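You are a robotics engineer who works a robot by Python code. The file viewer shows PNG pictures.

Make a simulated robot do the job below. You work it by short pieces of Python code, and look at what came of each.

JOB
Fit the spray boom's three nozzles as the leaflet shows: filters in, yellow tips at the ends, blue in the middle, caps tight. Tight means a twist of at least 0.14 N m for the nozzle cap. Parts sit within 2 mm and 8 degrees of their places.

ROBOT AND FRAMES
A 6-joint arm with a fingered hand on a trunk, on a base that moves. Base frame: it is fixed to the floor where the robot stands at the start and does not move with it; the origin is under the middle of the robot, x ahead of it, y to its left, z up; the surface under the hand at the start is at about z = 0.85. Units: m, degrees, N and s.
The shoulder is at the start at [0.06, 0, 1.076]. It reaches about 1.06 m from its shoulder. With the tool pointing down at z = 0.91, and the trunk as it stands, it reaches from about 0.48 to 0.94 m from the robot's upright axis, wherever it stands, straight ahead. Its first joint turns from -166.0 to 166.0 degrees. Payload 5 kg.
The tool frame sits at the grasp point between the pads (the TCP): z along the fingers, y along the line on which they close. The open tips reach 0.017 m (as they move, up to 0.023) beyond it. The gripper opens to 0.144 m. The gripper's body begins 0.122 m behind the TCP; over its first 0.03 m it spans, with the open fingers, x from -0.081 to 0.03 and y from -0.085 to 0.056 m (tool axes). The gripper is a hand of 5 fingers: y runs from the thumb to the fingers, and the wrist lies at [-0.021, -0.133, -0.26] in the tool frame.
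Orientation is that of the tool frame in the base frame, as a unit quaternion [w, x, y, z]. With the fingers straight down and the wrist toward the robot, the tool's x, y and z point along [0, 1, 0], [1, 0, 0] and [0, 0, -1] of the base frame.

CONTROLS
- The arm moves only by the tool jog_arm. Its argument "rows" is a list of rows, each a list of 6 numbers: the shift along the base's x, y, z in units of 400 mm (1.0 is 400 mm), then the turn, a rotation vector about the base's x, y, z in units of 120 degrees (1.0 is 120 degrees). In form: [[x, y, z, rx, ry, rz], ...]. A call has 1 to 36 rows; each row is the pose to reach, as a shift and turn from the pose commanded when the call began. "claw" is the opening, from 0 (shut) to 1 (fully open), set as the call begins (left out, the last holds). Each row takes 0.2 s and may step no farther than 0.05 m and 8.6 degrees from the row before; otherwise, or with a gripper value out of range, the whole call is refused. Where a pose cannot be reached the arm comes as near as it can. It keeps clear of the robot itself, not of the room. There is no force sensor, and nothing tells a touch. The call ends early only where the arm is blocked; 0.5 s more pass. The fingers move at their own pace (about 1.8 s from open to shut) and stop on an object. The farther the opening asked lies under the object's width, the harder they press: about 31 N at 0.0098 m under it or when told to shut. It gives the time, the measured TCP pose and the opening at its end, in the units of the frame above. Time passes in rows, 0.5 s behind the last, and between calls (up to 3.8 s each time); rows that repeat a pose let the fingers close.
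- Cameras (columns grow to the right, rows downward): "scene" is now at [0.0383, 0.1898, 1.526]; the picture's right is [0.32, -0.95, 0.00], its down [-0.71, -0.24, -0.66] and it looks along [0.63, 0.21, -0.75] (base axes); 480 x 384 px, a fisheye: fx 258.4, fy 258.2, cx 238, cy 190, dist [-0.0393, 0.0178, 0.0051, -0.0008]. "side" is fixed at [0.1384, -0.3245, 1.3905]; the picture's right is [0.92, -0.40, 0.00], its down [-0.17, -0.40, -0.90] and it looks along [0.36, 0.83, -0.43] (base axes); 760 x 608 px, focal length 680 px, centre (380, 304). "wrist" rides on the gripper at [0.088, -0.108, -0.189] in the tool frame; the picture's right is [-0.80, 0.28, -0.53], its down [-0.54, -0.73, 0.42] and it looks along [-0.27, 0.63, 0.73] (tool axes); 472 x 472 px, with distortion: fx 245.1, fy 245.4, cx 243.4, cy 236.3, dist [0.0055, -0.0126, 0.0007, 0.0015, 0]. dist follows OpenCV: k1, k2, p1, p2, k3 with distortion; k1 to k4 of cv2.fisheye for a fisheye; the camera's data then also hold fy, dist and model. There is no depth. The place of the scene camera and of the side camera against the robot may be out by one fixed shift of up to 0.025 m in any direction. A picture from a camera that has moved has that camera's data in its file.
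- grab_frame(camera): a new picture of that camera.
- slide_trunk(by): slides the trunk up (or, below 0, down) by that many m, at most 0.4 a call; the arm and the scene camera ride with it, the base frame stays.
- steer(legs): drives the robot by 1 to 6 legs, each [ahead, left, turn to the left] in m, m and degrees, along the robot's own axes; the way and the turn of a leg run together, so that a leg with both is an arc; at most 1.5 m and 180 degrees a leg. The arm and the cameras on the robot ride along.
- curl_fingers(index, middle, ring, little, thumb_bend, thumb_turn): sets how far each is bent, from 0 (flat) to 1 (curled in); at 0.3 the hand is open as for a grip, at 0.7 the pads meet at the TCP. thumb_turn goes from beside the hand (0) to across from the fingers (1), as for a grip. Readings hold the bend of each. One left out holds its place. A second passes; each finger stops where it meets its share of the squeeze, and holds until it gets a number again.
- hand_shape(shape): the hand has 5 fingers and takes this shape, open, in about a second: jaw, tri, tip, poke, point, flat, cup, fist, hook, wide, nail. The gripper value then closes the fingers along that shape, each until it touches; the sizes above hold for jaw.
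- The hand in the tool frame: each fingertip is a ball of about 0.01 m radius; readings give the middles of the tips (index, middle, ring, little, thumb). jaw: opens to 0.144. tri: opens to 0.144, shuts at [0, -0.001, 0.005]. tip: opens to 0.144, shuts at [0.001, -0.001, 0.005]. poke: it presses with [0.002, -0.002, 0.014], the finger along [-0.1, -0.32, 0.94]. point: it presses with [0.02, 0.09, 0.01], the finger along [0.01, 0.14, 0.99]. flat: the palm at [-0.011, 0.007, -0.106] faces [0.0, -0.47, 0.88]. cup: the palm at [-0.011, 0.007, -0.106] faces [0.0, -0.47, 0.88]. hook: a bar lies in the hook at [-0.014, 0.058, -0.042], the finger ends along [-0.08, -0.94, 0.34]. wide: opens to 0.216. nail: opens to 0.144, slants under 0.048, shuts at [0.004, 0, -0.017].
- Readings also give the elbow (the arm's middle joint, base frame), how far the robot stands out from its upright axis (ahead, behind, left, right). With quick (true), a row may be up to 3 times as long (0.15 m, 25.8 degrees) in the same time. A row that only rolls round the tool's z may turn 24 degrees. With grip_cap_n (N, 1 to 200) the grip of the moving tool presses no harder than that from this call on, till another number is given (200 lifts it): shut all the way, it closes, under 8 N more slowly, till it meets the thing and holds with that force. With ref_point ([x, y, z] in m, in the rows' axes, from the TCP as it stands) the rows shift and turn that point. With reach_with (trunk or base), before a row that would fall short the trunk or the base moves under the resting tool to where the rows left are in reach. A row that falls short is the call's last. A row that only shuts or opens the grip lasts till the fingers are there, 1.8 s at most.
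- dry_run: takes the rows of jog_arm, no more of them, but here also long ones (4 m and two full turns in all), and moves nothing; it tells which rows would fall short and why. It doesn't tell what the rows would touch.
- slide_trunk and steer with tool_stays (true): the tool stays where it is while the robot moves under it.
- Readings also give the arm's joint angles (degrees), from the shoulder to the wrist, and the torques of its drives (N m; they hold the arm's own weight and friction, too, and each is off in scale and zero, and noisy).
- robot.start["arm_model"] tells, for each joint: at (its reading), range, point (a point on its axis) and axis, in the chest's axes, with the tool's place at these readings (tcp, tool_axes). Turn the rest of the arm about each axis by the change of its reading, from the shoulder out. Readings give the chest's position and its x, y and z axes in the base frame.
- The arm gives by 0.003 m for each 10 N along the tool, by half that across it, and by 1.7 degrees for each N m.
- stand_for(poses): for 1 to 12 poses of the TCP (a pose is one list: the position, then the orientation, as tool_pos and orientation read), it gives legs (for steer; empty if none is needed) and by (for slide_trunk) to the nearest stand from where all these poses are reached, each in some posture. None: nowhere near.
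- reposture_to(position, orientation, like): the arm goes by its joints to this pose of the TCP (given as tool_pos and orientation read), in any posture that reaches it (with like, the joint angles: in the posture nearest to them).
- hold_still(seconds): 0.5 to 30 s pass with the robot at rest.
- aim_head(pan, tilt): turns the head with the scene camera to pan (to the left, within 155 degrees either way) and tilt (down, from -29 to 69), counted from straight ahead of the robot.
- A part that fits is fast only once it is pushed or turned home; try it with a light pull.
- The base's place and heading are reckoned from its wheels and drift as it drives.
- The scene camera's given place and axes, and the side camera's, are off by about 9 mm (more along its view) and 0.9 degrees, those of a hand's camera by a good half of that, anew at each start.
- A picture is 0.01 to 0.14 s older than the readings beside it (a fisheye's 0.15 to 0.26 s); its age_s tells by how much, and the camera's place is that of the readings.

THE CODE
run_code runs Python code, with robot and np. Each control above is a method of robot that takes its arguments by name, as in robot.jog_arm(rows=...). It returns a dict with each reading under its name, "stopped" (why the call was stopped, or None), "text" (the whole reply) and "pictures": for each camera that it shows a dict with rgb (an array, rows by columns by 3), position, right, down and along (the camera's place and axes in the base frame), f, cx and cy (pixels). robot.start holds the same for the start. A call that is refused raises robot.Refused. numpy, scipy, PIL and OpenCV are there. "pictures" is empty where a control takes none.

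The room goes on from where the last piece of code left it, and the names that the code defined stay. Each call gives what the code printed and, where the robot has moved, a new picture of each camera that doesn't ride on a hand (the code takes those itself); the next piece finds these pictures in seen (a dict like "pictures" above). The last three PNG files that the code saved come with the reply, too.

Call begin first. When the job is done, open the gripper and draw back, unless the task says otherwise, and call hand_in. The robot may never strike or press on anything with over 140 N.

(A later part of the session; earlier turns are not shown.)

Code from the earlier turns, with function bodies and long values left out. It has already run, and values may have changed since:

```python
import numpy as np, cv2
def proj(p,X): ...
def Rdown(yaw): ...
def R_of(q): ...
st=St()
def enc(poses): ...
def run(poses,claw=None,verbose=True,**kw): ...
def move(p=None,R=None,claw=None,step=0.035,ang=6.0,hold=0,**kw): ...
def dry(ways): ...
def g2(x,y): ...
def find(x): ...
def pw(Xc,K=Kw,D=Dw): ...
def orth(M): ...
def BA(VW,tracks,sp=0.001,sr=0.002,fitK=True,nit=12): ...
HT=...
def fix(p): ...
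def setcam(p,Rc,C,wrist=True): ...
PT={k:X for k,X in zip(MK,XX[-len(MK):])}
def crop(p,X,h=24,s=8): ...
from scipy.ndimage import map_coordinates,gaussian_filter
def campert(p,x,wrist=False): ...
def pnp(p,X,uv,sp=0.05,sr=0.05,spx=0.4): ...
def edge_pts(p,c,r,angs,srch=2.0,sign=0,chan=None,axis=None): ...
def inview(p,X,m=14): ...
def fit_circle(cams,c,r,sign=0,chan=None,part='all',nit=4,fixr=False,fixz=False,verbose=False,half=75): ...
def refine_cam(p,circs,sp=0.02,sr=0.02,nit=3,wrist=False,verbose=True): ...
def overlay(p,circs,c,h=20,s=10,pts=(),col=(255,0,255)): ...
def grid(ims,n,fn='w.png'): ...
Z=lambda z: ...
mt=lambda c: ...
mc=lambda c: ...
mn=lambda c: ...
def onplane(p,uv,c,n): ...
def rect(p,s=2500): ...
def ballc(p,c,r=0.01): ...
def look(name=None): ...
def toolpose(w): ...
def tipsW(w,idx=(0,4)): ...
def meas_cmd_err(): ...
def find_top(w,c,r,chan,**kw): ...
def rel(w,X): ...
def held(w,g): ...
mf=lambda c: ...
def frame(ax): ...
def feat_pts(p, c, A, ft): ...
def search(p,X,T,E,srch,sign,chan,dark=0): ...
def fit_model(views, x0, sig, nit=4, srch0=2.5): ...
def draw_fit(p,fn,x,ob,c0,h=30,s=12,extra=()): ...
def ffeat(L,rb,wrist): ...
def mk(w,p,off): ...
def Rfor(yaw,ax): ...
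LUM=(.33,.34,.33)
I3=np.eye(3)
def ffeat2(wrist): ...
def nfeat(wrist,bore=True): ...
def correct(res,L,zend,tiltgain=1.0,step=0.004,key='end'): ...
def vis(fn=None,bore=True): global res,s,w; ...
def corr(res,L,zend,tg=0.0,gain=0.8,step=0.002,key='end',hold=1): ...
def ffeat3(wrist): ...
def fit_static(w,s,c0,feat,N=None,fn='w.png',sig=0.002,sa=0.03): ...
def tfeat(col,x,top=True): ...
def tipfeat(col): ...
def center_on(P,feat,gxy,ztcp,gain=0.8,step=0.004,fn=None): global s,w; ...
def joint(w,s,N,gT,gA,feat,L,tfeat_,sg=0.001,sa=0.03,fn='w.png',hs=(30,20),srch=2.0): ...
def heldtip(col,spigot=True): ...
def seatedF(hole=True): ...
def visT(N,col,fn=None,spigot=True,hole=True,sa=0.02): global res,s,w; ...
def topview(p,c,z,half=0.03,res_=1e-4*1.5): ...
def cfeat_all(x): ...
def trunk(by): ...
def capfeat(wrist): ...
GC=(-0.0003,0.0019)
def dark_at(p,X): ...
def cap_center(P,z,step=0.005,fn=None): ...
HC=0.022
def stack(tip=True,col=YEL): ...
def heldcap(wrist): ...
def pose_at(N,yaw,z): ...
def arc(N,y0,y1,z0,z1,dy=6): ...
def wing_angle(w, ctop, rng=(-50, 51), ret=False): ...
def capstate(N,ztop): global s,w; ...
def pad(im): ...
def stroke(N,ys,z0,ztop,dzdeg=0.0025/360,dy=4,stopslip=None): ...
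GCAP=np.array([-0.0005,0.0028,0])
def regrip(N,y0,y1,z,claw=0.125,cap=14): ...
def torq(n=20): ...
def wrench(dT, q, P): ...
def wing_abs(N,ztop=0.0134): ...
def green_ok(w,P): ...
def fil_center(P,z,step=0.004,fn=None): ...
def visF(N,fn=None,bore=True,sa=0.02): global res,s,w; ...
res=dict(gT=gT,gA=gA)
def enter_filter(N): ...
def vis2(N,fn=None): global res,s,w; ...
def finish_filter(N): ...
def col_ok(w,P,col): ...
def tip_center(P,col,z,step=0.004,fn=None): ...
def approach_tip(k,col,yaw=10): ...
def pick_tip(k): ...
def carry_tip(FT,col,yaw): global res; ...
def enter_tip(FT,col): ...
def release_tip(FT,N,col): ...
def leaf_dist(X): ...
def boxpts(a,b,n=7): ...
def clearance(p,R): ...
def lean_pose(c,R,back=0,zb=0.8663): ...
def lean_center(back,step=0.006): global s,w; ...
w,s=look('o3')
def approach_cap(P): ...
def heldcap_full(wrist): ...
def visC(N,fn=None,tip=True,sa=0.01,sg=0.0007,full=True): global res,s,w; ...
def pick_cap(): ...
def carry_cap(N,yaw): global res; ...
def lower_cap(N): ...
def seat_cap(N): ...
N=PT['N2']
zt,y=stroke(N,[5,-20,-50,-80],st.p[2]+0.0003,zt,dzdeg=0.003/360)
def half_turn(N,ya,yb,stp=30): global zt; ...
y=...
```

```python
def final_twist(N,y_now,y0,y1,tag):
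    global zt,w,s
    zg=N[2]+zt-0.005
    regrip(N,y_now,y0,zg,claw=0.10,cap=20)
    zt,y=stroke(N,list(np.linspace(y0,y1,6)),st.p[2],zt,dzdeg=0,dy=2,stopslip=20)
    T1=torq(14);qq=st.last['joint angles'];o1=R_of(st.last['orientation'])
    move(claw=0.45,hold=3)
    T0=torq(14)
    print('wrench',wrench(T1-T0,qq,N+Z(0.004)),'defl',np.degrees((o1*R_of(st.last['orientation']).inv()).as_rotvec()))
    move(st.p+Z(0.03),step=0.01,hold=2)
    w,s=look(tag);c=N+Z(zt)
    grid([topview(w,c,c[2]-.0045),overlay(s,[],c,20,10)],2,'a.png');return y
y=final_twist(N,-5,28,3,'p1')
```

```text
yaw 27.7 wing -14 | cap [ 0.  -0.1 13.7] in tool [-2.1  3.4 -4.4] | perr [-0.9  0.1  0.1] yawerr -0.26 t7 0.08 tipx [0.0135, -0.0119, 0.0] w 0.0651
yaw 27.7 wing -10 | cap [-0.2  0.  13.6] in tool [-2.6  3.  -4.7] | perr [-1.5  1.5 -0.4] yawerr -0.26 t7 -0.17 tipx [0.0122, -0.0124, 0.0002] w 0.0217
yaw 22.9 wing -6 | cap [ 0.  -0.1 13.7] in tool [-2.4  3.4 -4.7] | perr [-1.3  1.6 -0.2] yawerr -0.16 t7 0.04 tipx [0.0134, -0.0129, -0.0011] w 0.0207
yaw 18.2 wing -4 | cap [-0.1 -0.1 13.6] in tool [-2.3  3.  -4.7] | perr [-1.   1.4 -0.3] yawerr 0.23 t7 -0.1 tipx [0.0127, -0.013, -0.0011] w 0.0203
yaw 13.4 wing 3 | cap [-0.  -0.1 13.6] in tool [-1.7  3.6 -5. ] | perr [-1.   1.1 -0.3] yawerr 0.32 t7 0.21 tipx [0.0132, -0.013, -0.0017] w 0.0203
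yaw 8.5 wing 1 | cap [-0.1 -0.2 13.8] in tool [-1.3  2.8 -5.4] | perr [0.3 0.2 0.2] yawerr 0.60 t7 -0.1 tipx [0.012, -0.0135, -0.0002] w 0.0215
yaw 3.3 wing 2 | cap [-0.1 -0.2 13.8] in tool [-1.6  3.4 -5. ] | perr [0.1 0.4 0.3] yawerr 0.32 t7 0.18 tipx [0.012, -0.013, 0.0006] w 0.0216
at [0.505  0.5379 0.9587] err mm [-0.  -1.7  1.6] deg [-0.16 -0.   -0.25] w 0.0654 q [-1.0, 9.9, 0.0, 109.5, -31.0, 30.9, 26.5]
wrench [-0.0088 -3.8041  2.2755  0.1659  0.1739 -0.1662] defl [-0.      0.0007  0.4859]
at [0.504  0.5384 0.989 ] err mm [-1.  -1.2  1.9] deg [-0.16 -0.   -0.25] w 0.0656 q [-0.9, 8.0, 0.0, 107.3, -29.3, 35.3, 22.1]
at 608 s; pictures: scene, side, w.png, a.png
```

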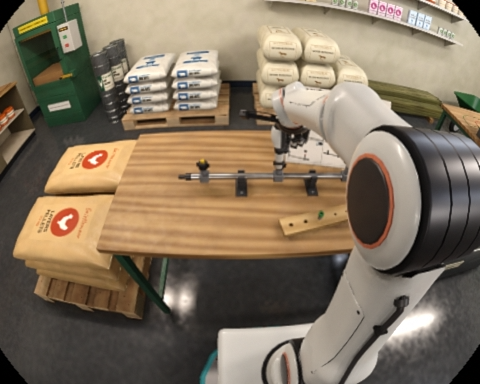

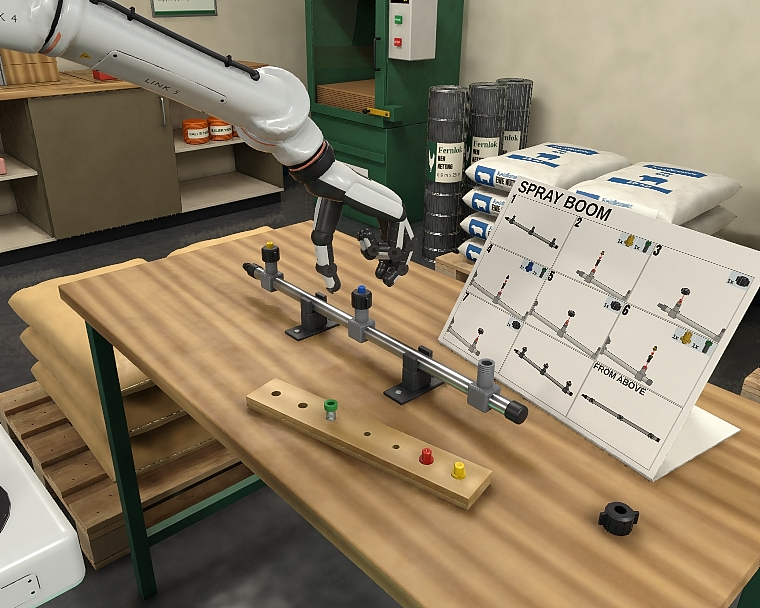

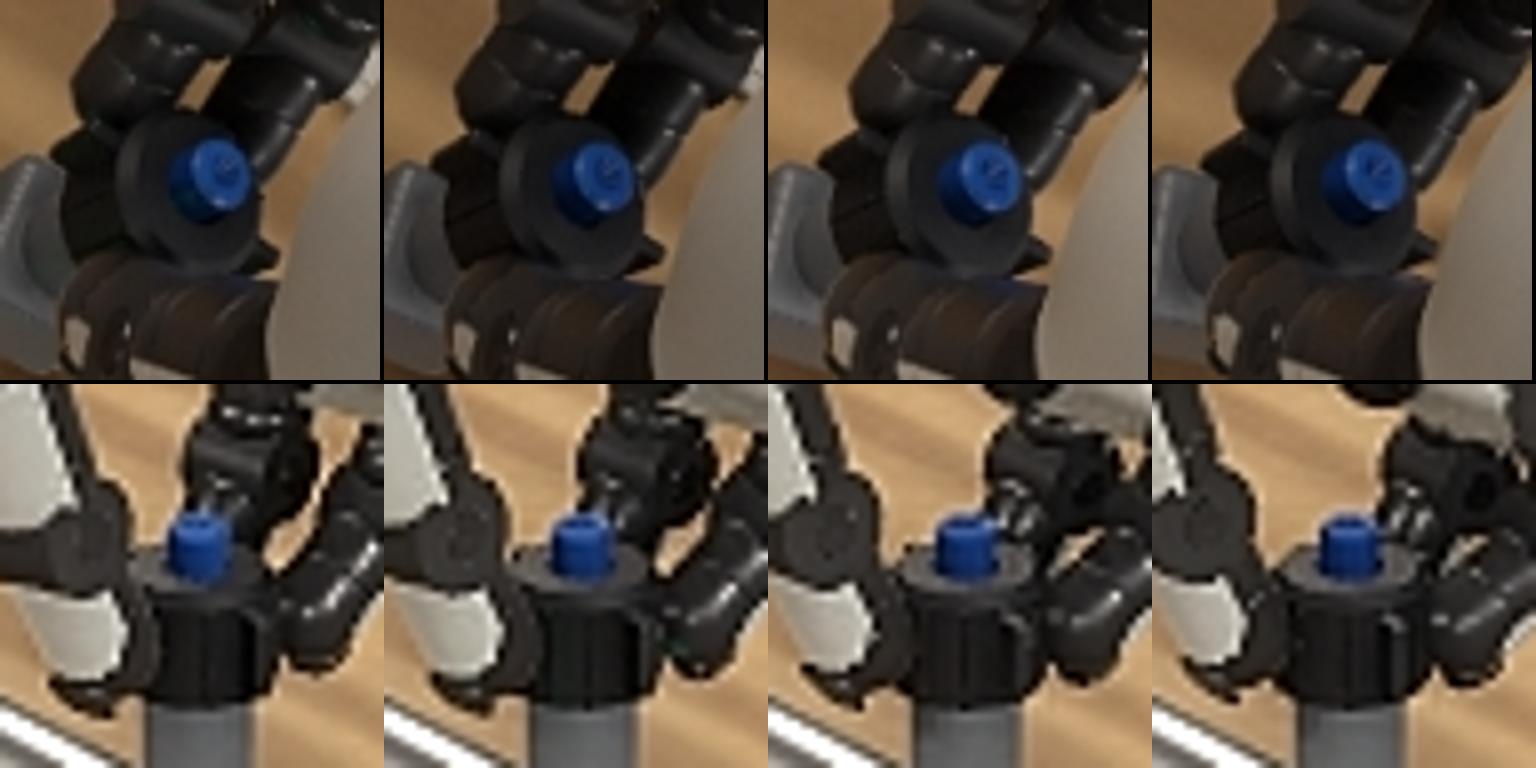

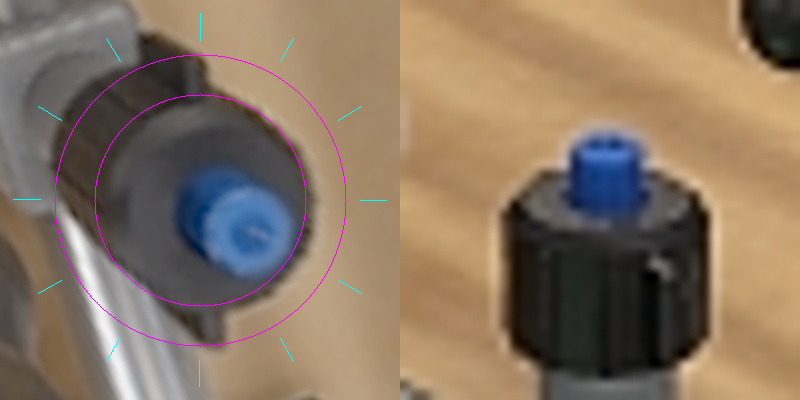

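```python
def firm_twist(N,y0,dys,tag,cap=24,claw=0.085):
    global zt,w,s
    p,R=pose_at(N,y0,st.p[2]);move(p,R,verbose=False)
    p,R=pose_at(N,y0,N[2]+0.0136-0.005);move(p,R,step=0.007,hold=2,verbose=False)
    zt,wa,im=capstate(N,0.0136)
    move(claw=0.26,hold=1,verbose=False);move(claw=claw,hold=3,grip_cap_n=cap,verbose=False)
    zt,wa,im=capstate(N,zt);y=y0;ims=[im];E=[]
    for dy in dys:
        ps=arc(N,y,y-dy,st.p[2],st.p[2],2);run(ps+ps[-1:],verbose=False);y-=dy
        zt,wa,im=capstate(N,zt);ims.append(im)
        E.append(np.degrees((R_of(st.last['orientation'])*st.R.inv()).as_rotvec())[2])
        if len(E)>1 and np.mean(E[-2:])>0.7: break
    ims=ims[:1]+ims[-3:];grid([pad(i[0]) for i in ims]+[pad(i[1]) for i in ims],len(ims))
    T1=torq(14);qq=st.last['joint angles'];o1=R_of(st.last['orientation'])
    move(claw=0.45,hold=3,verbose=False)
    T0=torq(14)
    print('wrench',wrench(T1-T0,qq,N+Z(0.004)),'defl',np.degrees((o1*R_of(st.last['orientation']).inv()).as_rotvec()))
    zt,wa,im=capstate(N,zt)
    move(st.p+Z(0.03),step=0.01,hold=2,verbose=False)
    w,s=look(tag);c=N+Z(zt)
    grid([topview(w,c,c[2]-.0045),overlay(s,[],c,20,10)],2,'a.png')
firm_twist(N,18,[5,5,4,4,4],'p2')
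```

```text
yaw 17.7 wing -13 | cap [-0.1 -0.2 13.8] in tool [-0.3  4.  -4.8] | perr [-1.1 -1.   0.9] yawerr -0.34 t7 0.04 tipx [0.0115, -0.0139, -0.0007] w 0.0656
yaw 17.6 wing -10 | cap [-0.3 -0.3 13.8] in tool [-0.5  4.4 -5.2] | perr [-0.8 -1.3  1. ] yawerr -0.34 t7 0.08 tipx [0.0121, -0.0117, 0.0007] w 0.0261
yaw 12.9 wing -8 | cap [-0.2 -0.4 13.9] in tool [-1.1  3.6 -4.8] | perr [-1.  -1.5  0.5] yawerr -0.09 t7 -0.1 tipx [0.0123, -0.0133, -0.0005] w 0.0253
yaw 8.1 wing 0 | cap [-0.1 -0.4 13.9] in tool [-0.9  4.8 -5.1] | perr [-1.5 -1.6  0.4] yawerr 0.11 t7 0.0 tipx [0.0123, -0.0132, -0.0009] w 0.0237
yaw 4.2 wing 1 | cap [-0.1 -0.2 13.8] in tool [-1.   4.2 -5.5] | perr [-1.3 -0.8 -0.3] yawerr 0.13 t7 0.18 tipx [0.0128, -0.0132, -0.0015] w 0.0236
yaw 0.3 wing 5 | cap [-0.1 -0.1 13.7] in tool [-1.2  4.  -5.8] | perr [-1.3 -0.5 -0.4] yawerr 0.32 t7 0.27 tipx [0.0128, -0.0132, -0.0037] w 0.0234
yaw -3.6 wing 7 | cap [-0.2 -0.5 14. ] in tool [-2.1  3.7 -5.3] | perr [-0.5 -0.1  0.8] yawerr 0.35 t7 0.43 tipx [0.0133, -0.0132, -0.0033] w 0.0229
wrench [ 0.9632 -7.6148  1.7031  0.007   0.0949 -0.0294] defl [ 0.0843  0.0767 -0.408 ]
yaw -4.2 wing 10 | cap [-0.1 -0.2 13.8] in tool [-1.3  2.5 -4.8] | perr [0.  0.1 0.9] yawerr -0.21 t7 -0.05 tipx [0.013, -0.0121, -0.0001] w 0.0641
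at 637 s; pictures: scene, side, w.png, a.png
```

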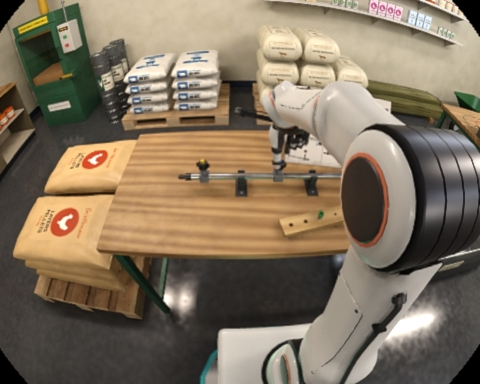

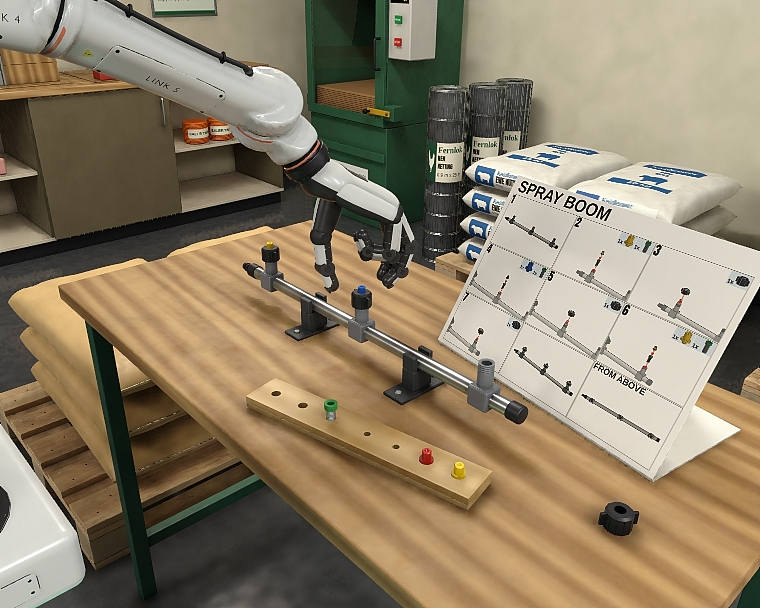

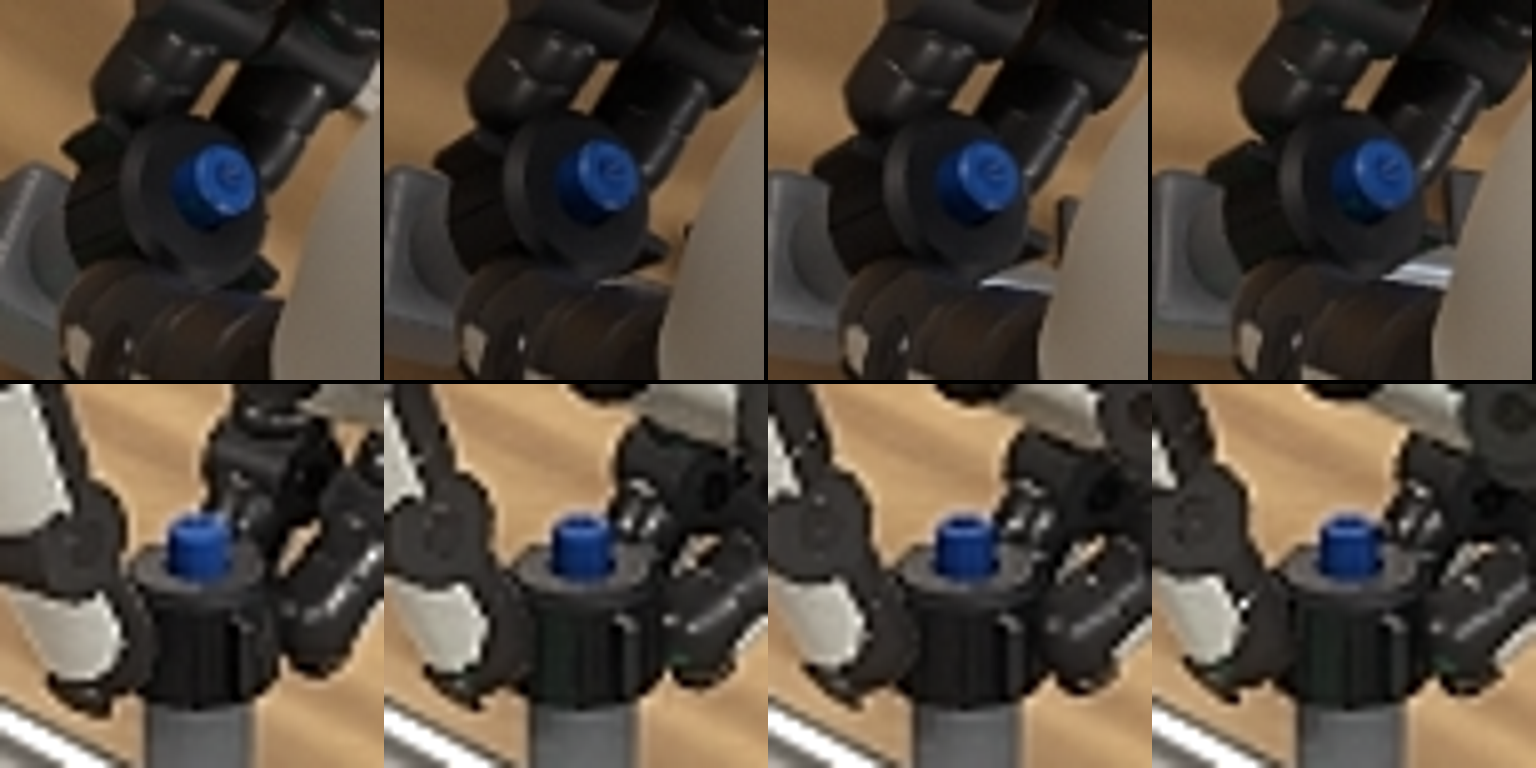

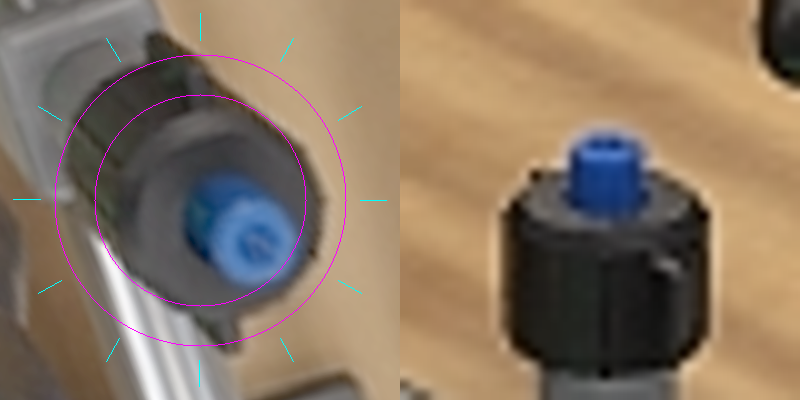

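```python
def top_look(N,yaw=10,z=1.0):
    R=Rdown(yaw);p=np.r_[N[:2],z]-R.apply([HT[0],HT[1],0])
    move(st.p*[1,1,0]+Z(max(z,st.p[2])),verbose=False);move(p,R,step=0.025,hold=2,verbose=False)
    w,s=look();c=N+Z(0.0136)
    V=[(w,lambda x:(c+[x[0],x[1],0],I3,[('c',-.0025,.0157,0,350,36,1,LUM)]))]
    x,sd,ob=fit_model(V,np.zeros(2),[.001,.001]);c=c+[x[0],x[1],0]
    a=np.radians(np.arange(60,140,0.25));rr=np.linspace(.0178,.0208,6);g_=w['rgb'].astype(float).mean(2);out=[]
    for off in (0,np.pi):
        X=c-Z(.0055)+rr[:,None,None]*np.stack([np.cos(a+off),np.sin(a+off),0*a],-1)[None];uv=proj(w,X.reshape(-1,3))
        v=map_coordinates(g_,[uv[:,1],uv[:,0]],order=3).reshape(len(rr),-1).mean(0);v=gaussian_filter(v,8);out.append(np.degrees(a[np.argmin(v)]))
    print('wing azimuths',out,'mean',np.mean(out));return topview(w,c,c[2]-.0055,res_=1e-4)
a=top_look(PT['N2']);b=top_look(PT['N1']);grid([a,b],2)
```

```text
wing azimuths [np.float64(94.0), np.float64(101.0)] mean 97.5
wing azimuths [np.float64(96.75), np.float64(102.0)] mean 99.375
at 643 s; pictures: scene, side, w.png
```

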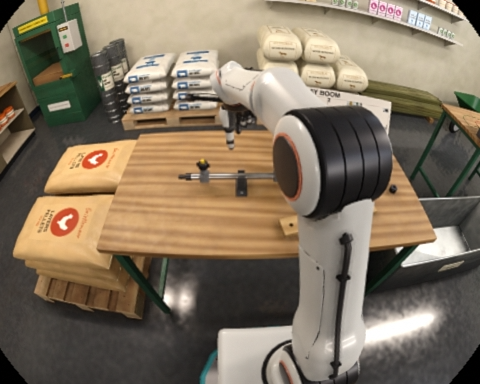

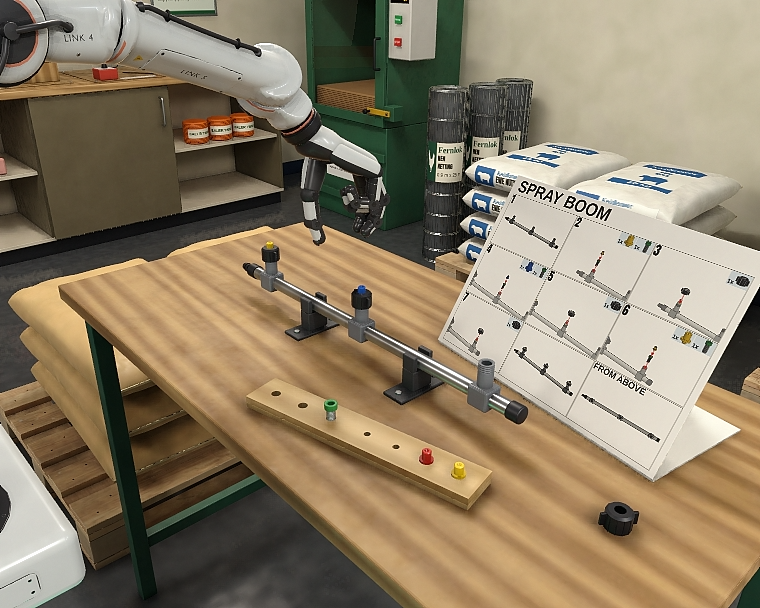

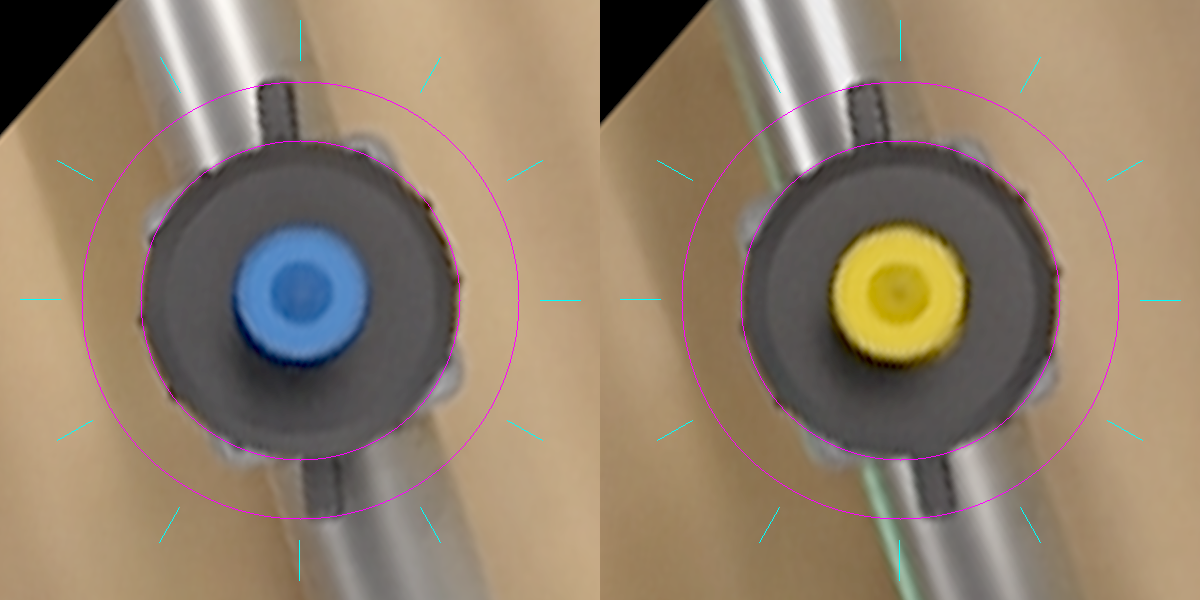

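```python
def yerr(): return np.degrees((R_of(st.last['orientation'])*st.R.inv()).as_rotvec())[2]
def wing_push(N,wing_az,maxa=84,lim=0.55):
    global GCAP,w,s
    G0=GCAP;GCAP=np.array([0.0008,0.0,0])
    try:
        y=wing_az-90-44
        p,R=pose_at(N,y,1.005);move(p,R,claw=0.42,step=0.025,verbose=False)
        p,R=pose_at(N,y,N[2]+0.0078);move(p,R,step=0.008,hold=2);e0=[yerr()]
        move(claw=0.28,hold=1,verbose=False);move(claw=0.185,hold=3,grip_cap_n=12,verbose=False);e0.append(yerr())
        ims=[];E=[];print('unloaded',np.round(e0,2))
        while wing_az-90-y<maxa:
            ps=arc(N,y,y-4,st.p[2],st.p[2],2);run(ps+ps[-1:],verbose=False);y-=4;r=st.last
            E.append(yerr()-np.mean(e0));w,s=look()
            print('yaw %.0f a %.0f defl %.2f'%(y,wing_az-90-y,E[-1]),'perr',((np.array(r['tool_pos'])-st.p)*1000).round(1),r['fingertips'][0],r['fingertips'][4],r['joint torques'][4:])
            ims.append([pad(overlay(p_,[],N+Z(.008),h,384//(2*h))) for p_,h in ((w,38),(s,24))])
            if len(E)>1 and np.mean(E[-2:])>lim: break
        ims=ims[:1]+ims[-3:];grid([i[0] for i in ims]+[i[1] for i in ims],len(ims))
    finally: GCAP=G0
    return y
def unload(N):
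    T1=torq(12);qq=st.last['joint angles'];o1=R_of(st.last['orientation']);print('held defl',round(yerr(),2),st.last['fingertips'][0],st.last['fingertips'][4])
    move(claw=0.45,hold=3,verbose=False)
    T0=torq(12)
    print('wrench',wrench(T1-T0,qq,N+Z(0.003)),'defl',np.degrees((o1*R_of(st.last['orientation']).inv()).as_rotvec()))
    move(st.p*[1,1,0]+Z(1.0),step=0.01,verbose=False)
move(st.p*[1,1,0]+Z(1.02),verbose=False)
st.last=robot.hand_shape(shape='tip');move(claw=0.42,hold=2,verbose=False)
y=wing_push(PT['N2'],96.2)
```

```text
at [0.5073 0.5371 0.9557] err mm [-0.1 -1.5 -0.4] deg [-0.2   0.16 -0.1 ] w 0.0598 q [-9.7, 17.9, 0.0, 99.3, -60.0, 64.0, 71.9]
unloaded [-0.1   0.01]
yaw -42 a 48 defl -0.10 perr [-0.9 -0.8  0.4] [0.0006, 0.0235, 0.0054] [-0.0016, -0.0253, 0.004] [-1.77, -0.2, 0.01]
yaw -46 a 52 defl 0.26 perr [-0.9 -0.3  0.7] [-0.0001, 0.0229, 0.0066] [-0.0016, -0.0253, 0.004] [-1.79, 0.22, -0.05]
yaw -50 a 56 defl -0.17 perr [-1.9 -2.3  1.7] [0.0016, 0.0229, 0.0066] [0.0014, -0.0245, 0.0046] [-1.77, -0.21, -0.08]
yaw -54 a 60 defl -0.16 perr [-1.7 -2.3  1.8] [0.0016, 0.0229, 0.0066] [-0.0003, -0.0249, 0.004] [-1.91, -0.38, -0.02]
yaw -58 a 64 defl -0.11 perr [-0.9 -0.6  1.5] [0.0006, 0.0232, 0.0065] [-0.0016, -0.025, 0.0036] [-1.68, 0.19, -0.03]
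yaw -62 a 68 defl 0.33 perr [-0.  -0.8  1.6] [0.0013, 0.0221, 0.0064] [-0.0023, -0.0265, 0.0044] [-1.95, 0.73, -0.03]
yaw -66 a 72 defl 0.33 perr [ 0.3 -2.2  0.9] [0.0016, 0.023, 0.0052] [-0.0033, -0.0266, 0.0034] [-1.47, 0.48, 0.03]
yaw -70 a 76 defl 0.58 perr [-0.4 -0.7  2.5] [0.0015, 0.0239, 0.0063] [-0.0033, -0.0266, 0.0034] [-1.55, 1.03, -0.03]
yaw -74 a 80 defl 0.87 perr [ 0.1 -0.5  2.7] [0.0018, 0.0232, 0.0059] [-0.0064, -0.0256, 0.0036] [-1.18, 1.66, -0.02]
at 664 s; pictures: scene, side, w.png
```

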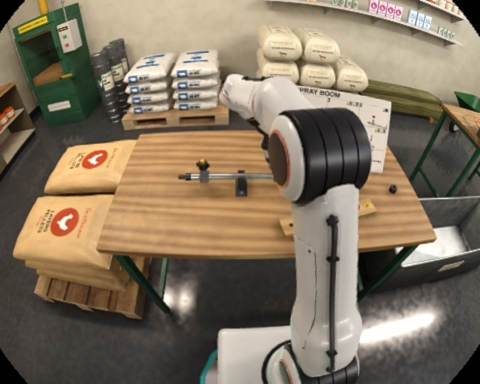

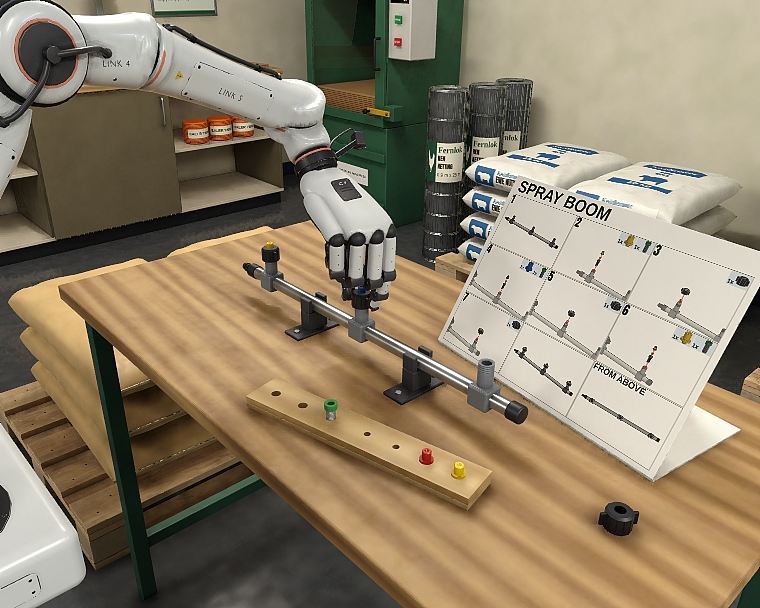

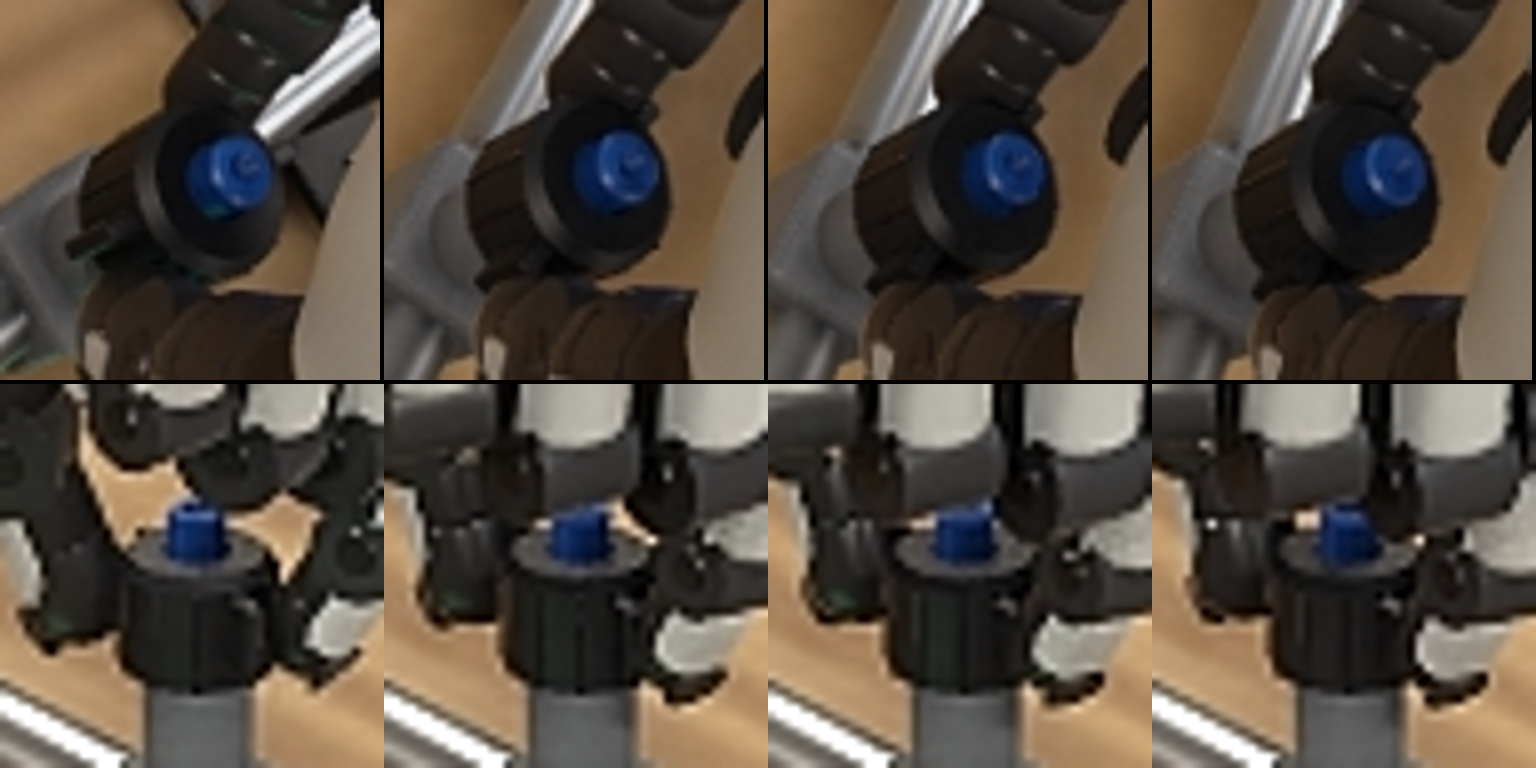

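```python
unload(PT['N2'])
a=top_look(PT['N2']);grid([a],1)
```

```text
held defl 0.82 [0.0018, 0.0236, 0.0056] [-0.0064, -0.0254, 0.0044]
wrench [-5.5665  0.0153 -0.0005 -0.1249  0.4243 -0.6791] defl [ 0.0162 -0.1134  0.8103]
wing azimuths [np.float64(90.75), np.float64(97.75)] mean 94.25
at 684 s; pictures: scene, side, w.png
```

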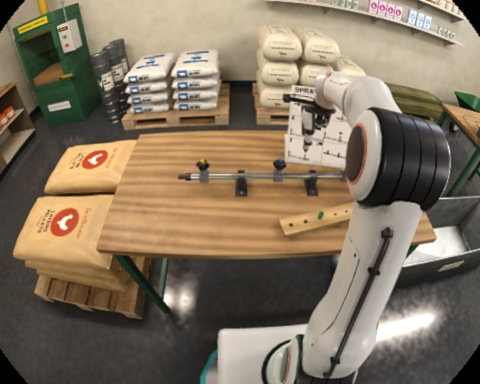

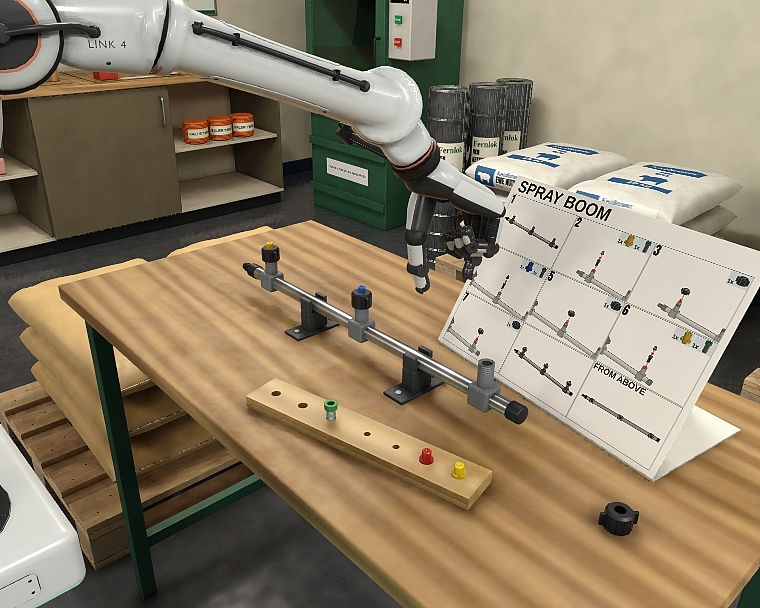

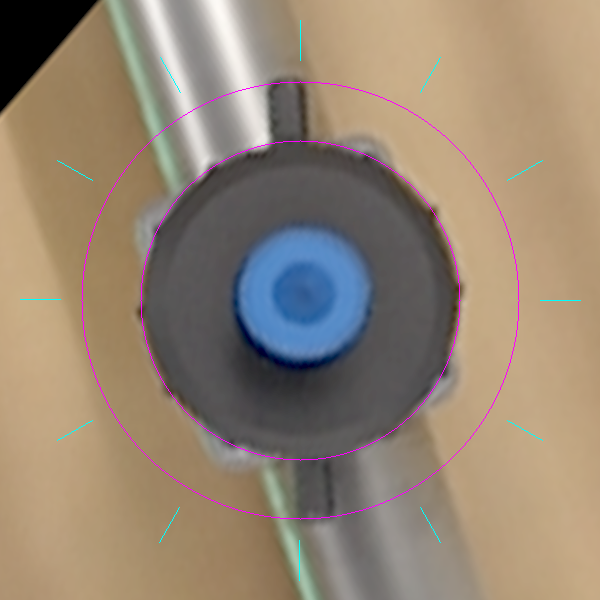

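```python
move(st.p*[1,1,0]+Z(1.02),verbose=False)
move([0.46,0.70,1.02],Rdown(-15),step=0.025,verbose=False)
y=wing_push(PT['N1'],99.9,maxa=78,lim=0.42)
unload(PT['N1'])
a=top_look(PT['N1']);grid([a],1,'a.png')
```

```text
at [0.4286 0.7759 0.957 ] err mm [-0.8 -0.4  0.2] deg [ 0.01 -0.26 -0.05] w 0.0601 q [-32.9, 31.1, 0.0, 79.7, -63.8, 84.1, 75.6]
unloaded [-0.05 -0.05]
yaw -38 a 48 defl 0.00 perr [ 0.1 -1.6  0.4] [-0.0002, 0.0238, 0.0059] [-0.0002, -0.0255, 0.005] [-2.04, -0.01, -0.07]
yaw -42 a 52 defl -0.05 perr [-0.3 -1.3 -0.3] [-0.0002, 0.0238, 0.0059] [0.0, -0.0245, 0.0037] [-1.84, 0.07, -0.03]
yaw -46 a 56 defl -0.16 perr [-0.6 -1.4 -0.1] [-0.0002, 0.0238, 0.0059] [0.0, -0.0245, 0.0037] [-1.84, 0.1, 0.05]
yaw -50 a 60 defl 0.14 perr [-0.5 -1.3 -0.5] [-0.0002, 0.0238, 0.0059] [0.0, -0.0245, 0.0037] [-1.74, -0.23, -0.08]
yaw -54 a 64 defl -0.21 perr [-0.  -1.7 -0.5] [0.0002, 0.0229, 0.006] [-0.0003, -0.0246, 0.0032] [-1.98, -0.19, 0.0]
yaw -58 a 68 defl 0.31 perr [ 0.3 -1.  -0.5] [0.0002, 0.0229, 0.006] [-0.0017, -0.0249, 0.0032] [-1.53, -0.2, 0.16]
yaw -62 a 72 defl 0.64 perr [0.6 0.3 0.3] [0.0008, 0.0234, 0.0063] [-0.002, -0.0255, 0.0039] [-2.01, 0.04, 0.39]
held defl -0.36 [-0.0009, 0.0231, 0.0065] [0.0002, -0.0246, 0.0043]
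wrench [-13.3824  -5.1883   0.8994   0.475   -0.4416   0.1137] defl [ 0.0805 -0.8067 -0.1097]
wing azimuths [np.float64(139.75), np.float64(103.0)] mean 121.375
at 720 s; pictures: scene, side, w.png, a.png
```

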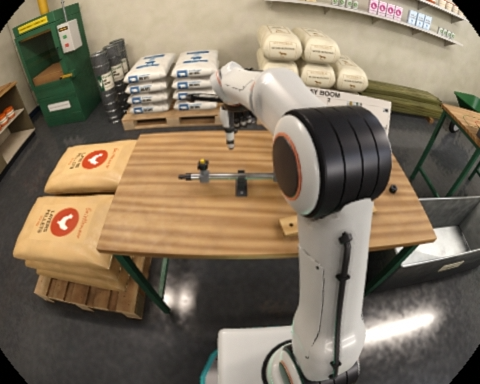

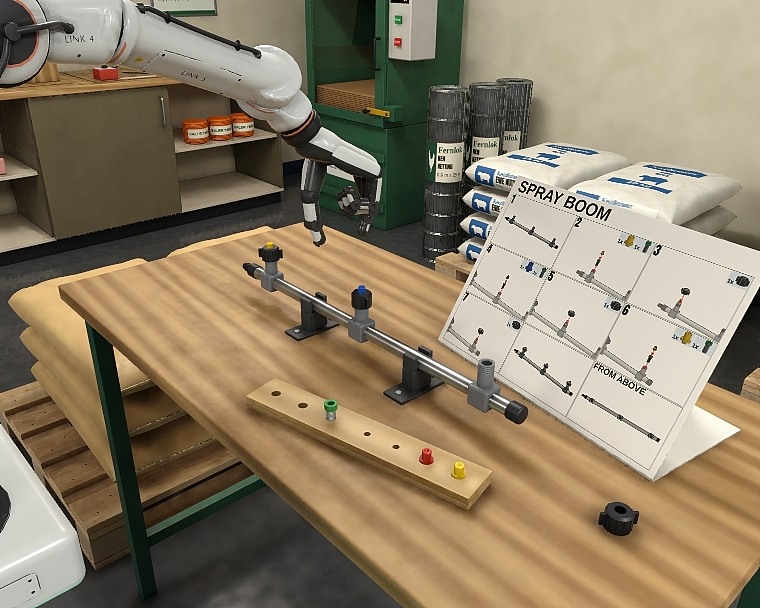

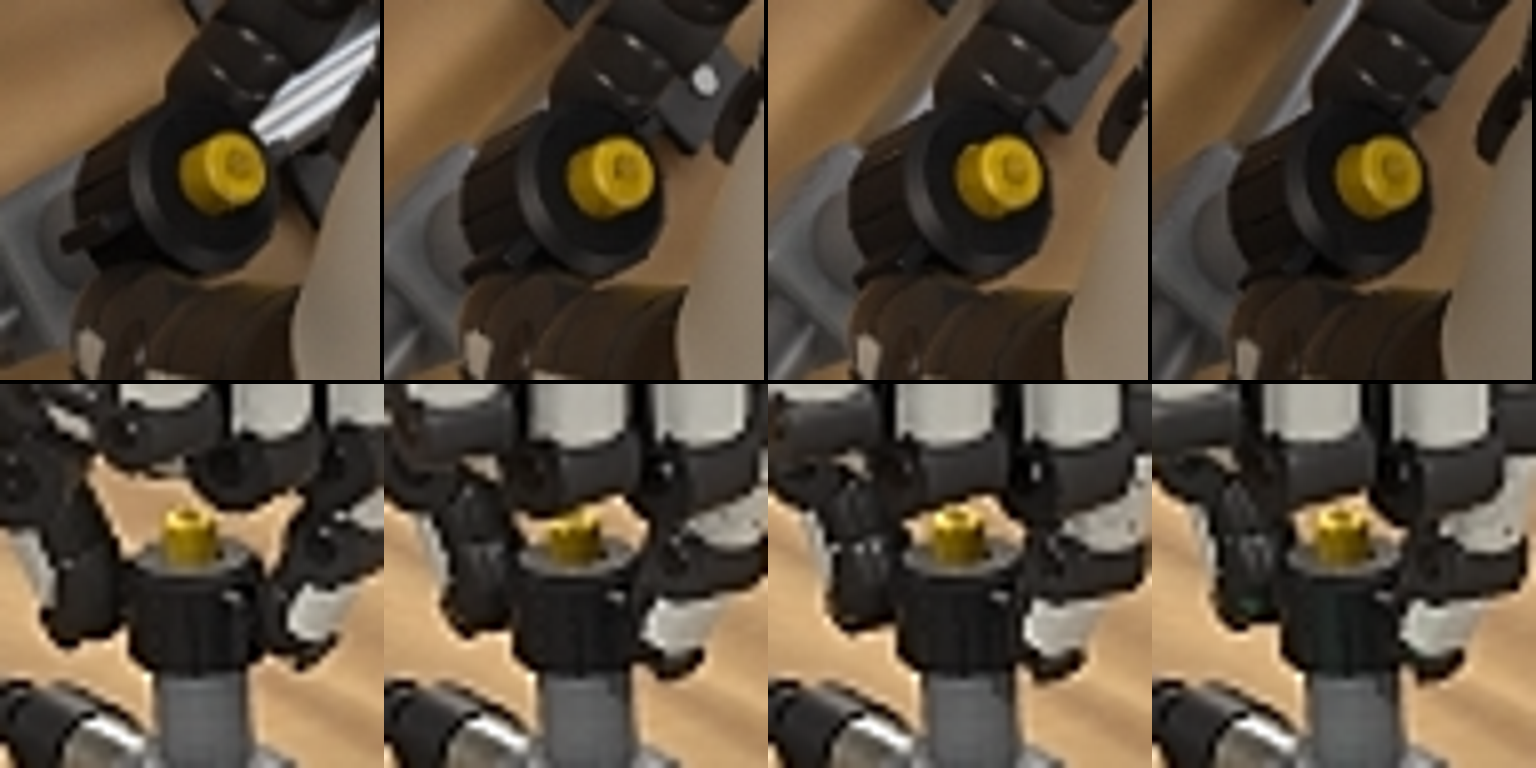

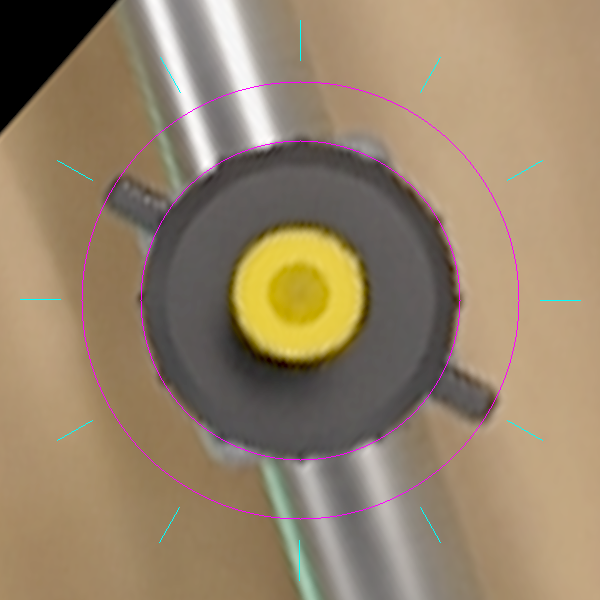

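```python
print(PT)
print(st.p, st.R.as_quat(), {k:v for k,v in st.last.items() if k not in('text','pictures')})
```

```text
{'N1': array([0.4299, 0.777 , 0.949 ]), 'N2': array([0.5078, 0.5393, 0.9483]), 'N3': array([0.5856, 0.3012, 0.9483]), 'F1': array([0.3438, 0.4607, 0.89  ]), 'F2': array([0.3693, 0.4174, 0.8899]), 'F3': array([0.3947, 0.3742, 0.8903]), 'B': array([0.4254, 0.3226, 0.881 ]), 'Y1': array([0.4482, 0.2834, 0.881 ]), 'R': array([0.4713, 0.2454, 0.8805]), 'Y2': array([0.4948, 0.2065, 0.8805]), 'C1': array([0.6785, 0.7682, 0.872 ]), 'C2': array([0.6438, 0.6889, 0.872 ]), 'C3': array([0.6261, 0.0783, 0.872 ]), 'boltR': array([0.5121, 0.4081, 0.8554]), 'boltL': array([0.4344, 0.6463, 0.8571]), 'leafBL': array([0.6444, 0.5315, 0.854 ])}
[0.5412 0.7104 1.    ] [0.6428 0.766  0.     0.    ] {'stopped': None, 'clock': 720.1, 'tool_pos': [0.5411, 0.7094, 1.0], 'orientation': [0.003, 0.645, 0.764, 0.0], 'grip_width': 0.0651, 'shape': 'tip', 'bend': [0.51, 0.93, 0.95, 0.96, 0.52, 1.0], 'fingertips': [[0.0006, 0.0431, 0.0052], [-0.0129, -0.005, -0.0673], [-0.0345, -0.0095, -0.0785], [-0.0511, -0.0119, -0.0877], [-0.0002, -0.0448, 0.0043]], 'joint angles': [-14.2, 23.7, 0.0, 84.7, -34.3, 45.1, 24.9], 'joint torques': [-1.09, -27.91, 0.33, -15.02, -1.12, -1.87, 0.06], 'elbow': [0.071, 0.4476, 1.3525], "joints allow a turn about the tool's z of": [80.0, -100.0], 'trunk travel left (down, up)': [-0.455, 0.135], 'robot x, y, heading': [-0.132, 0.3328, 18.5], 'stands out': [0.836, 0.319, 0.319, 0.319], 'chest position': [-0.1323, 0.3335, 1.0451], 'chest axes': [[0.9475, 0.3197, -0.0013], [-0.3197, 0.9475, -0.0008], [0.001, 0.0012, 1.0]], 'head pan, tilt': [0.0, 47.9]}
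at 720 s; pictures: none, as the robot has not moved
```

```python
print(GCAP,GC,HC,zt)
w,s=look()
N=PT['N1']
grid([overlay(p,[],N+Z(.012),h,720//(2*h)) for p,h in ((w,45),(s,30))],2)
```

```text
[-0.0005  0.0028  0.    ] (-0.0003, 0.0019) 0.022 0.013804491931910558
at 720 s; pictures: w.png
```

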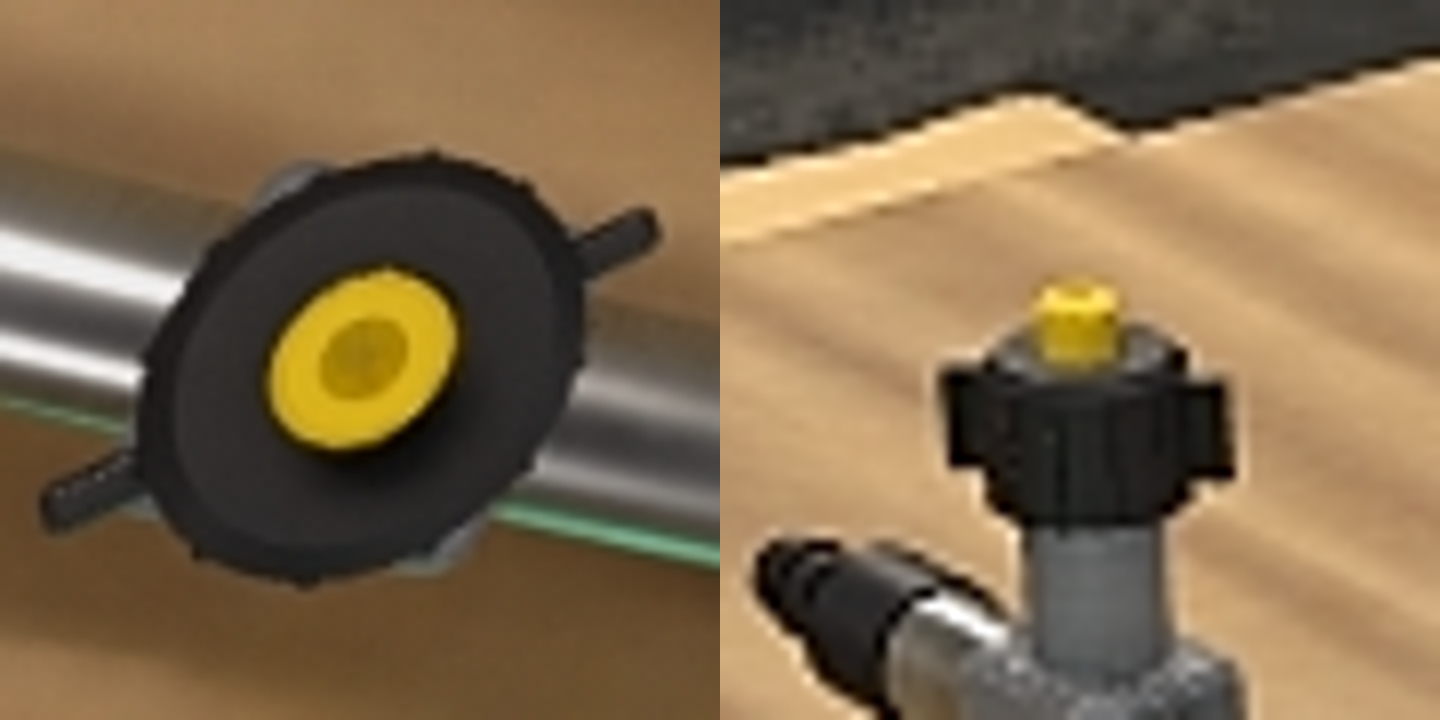

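```python
N=PT['N1']
move(st.p*[1,1,0]+Z(1.03),verbose=False)
st.last=robot.hand_shape(shape='tri')
move(claw=0.45,hold=2,grip_cap_n=14)
zg=N[2]+0.0138-0.005
for y in (65,60,30,0,-10):
    p,R=pose_at(N,y,zg);print(y,round(clearance(p,R),3))
print(dry([pose_at(N,60,1.02),pose_at(N,60,zg),pose_at(N,-10,zg)]))
```

```text
at [0.5417 0.7108 1.0283] err mm [ 0.5  0.4 -1.7] deg [-0.22 -0.26 -0.34] w 0.0636 q [-14.3, 23.0, 0.0, 81.8, -33.9, 49.1, 21.8]
65 0.269
60 0.27
30 0.262
0 0.233
-10 0.233
every row is in reach
fingertips at the last pose, as now bent (base frame): [[0.47, 0.781, 0.952], [0.466, 0.758, 0.953], [0.411, 0.744, 1.036], [0.406, 0.728, 1.047], [0.385, 0.785, 0.954]]
at 724 s; pictures: scene, side
```

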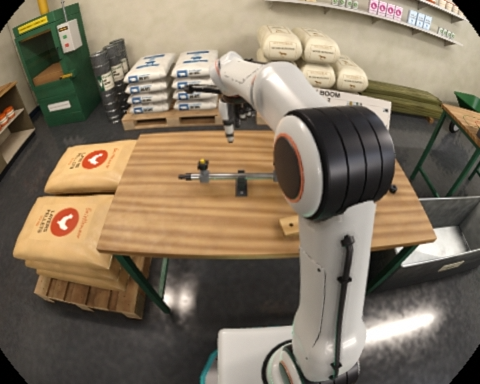

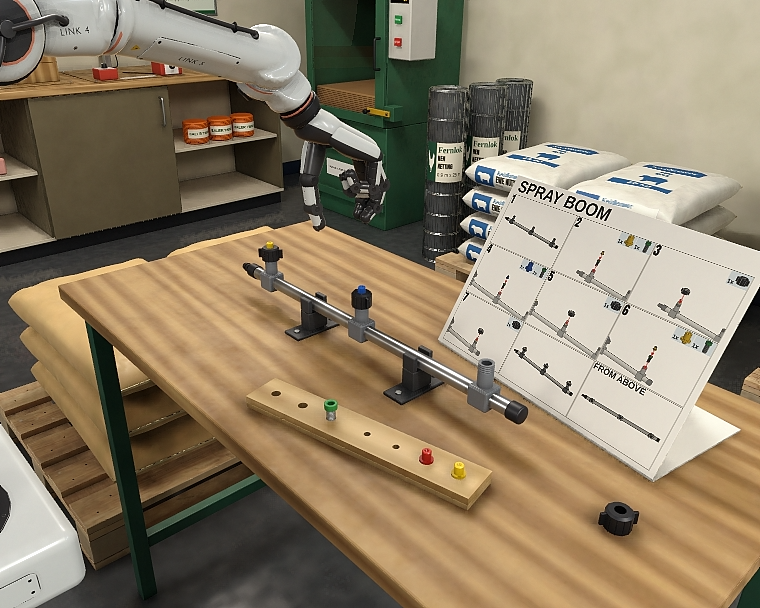

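```python
p,R=pose_at(N,60,1.03);move(p,R,step=0.025,ang=5,verbose=False)
p,R=pose_at(N,60,1.0);move(p,R,step=0.01,hold=1)
p,R=pose_at(N,60,zg);move(p,R,step=0.008,hold=2)
zt,wa,im=capstate(N,0.0138)
grid([pad(i) for i in im],2)
```

```text
at [0.4279 0.7743 1.    ] err mm [-0.1 -0.5  0. ] deg [-0.03 -0.11 -0.49] w 0.0634 q [-14.5, 17.6, 0.0, 93.3, 14.4, 43.8, -53.9]
at [0.4275 0.7734 0.9581] err mm [-0.5 -1.4  0.3] deg [-0.14 -0.08 -0.02] w 0.0634 q [-14.4, 19.8, 0.0, 96.3, 19.5, 38.8, -57.4]
yaw 60.0 wing 0 | cap [ 0.1 -0.2 13.9] in tool [-0.8  3.5 -5.5] | perr [-0.5 -1.4  0.3] yawerr -0.02 t7 0.03 tipx [0.0115, -0.0116, 0.0] w 0.0634
at 729 s; pictures: scene, side, w.png
```

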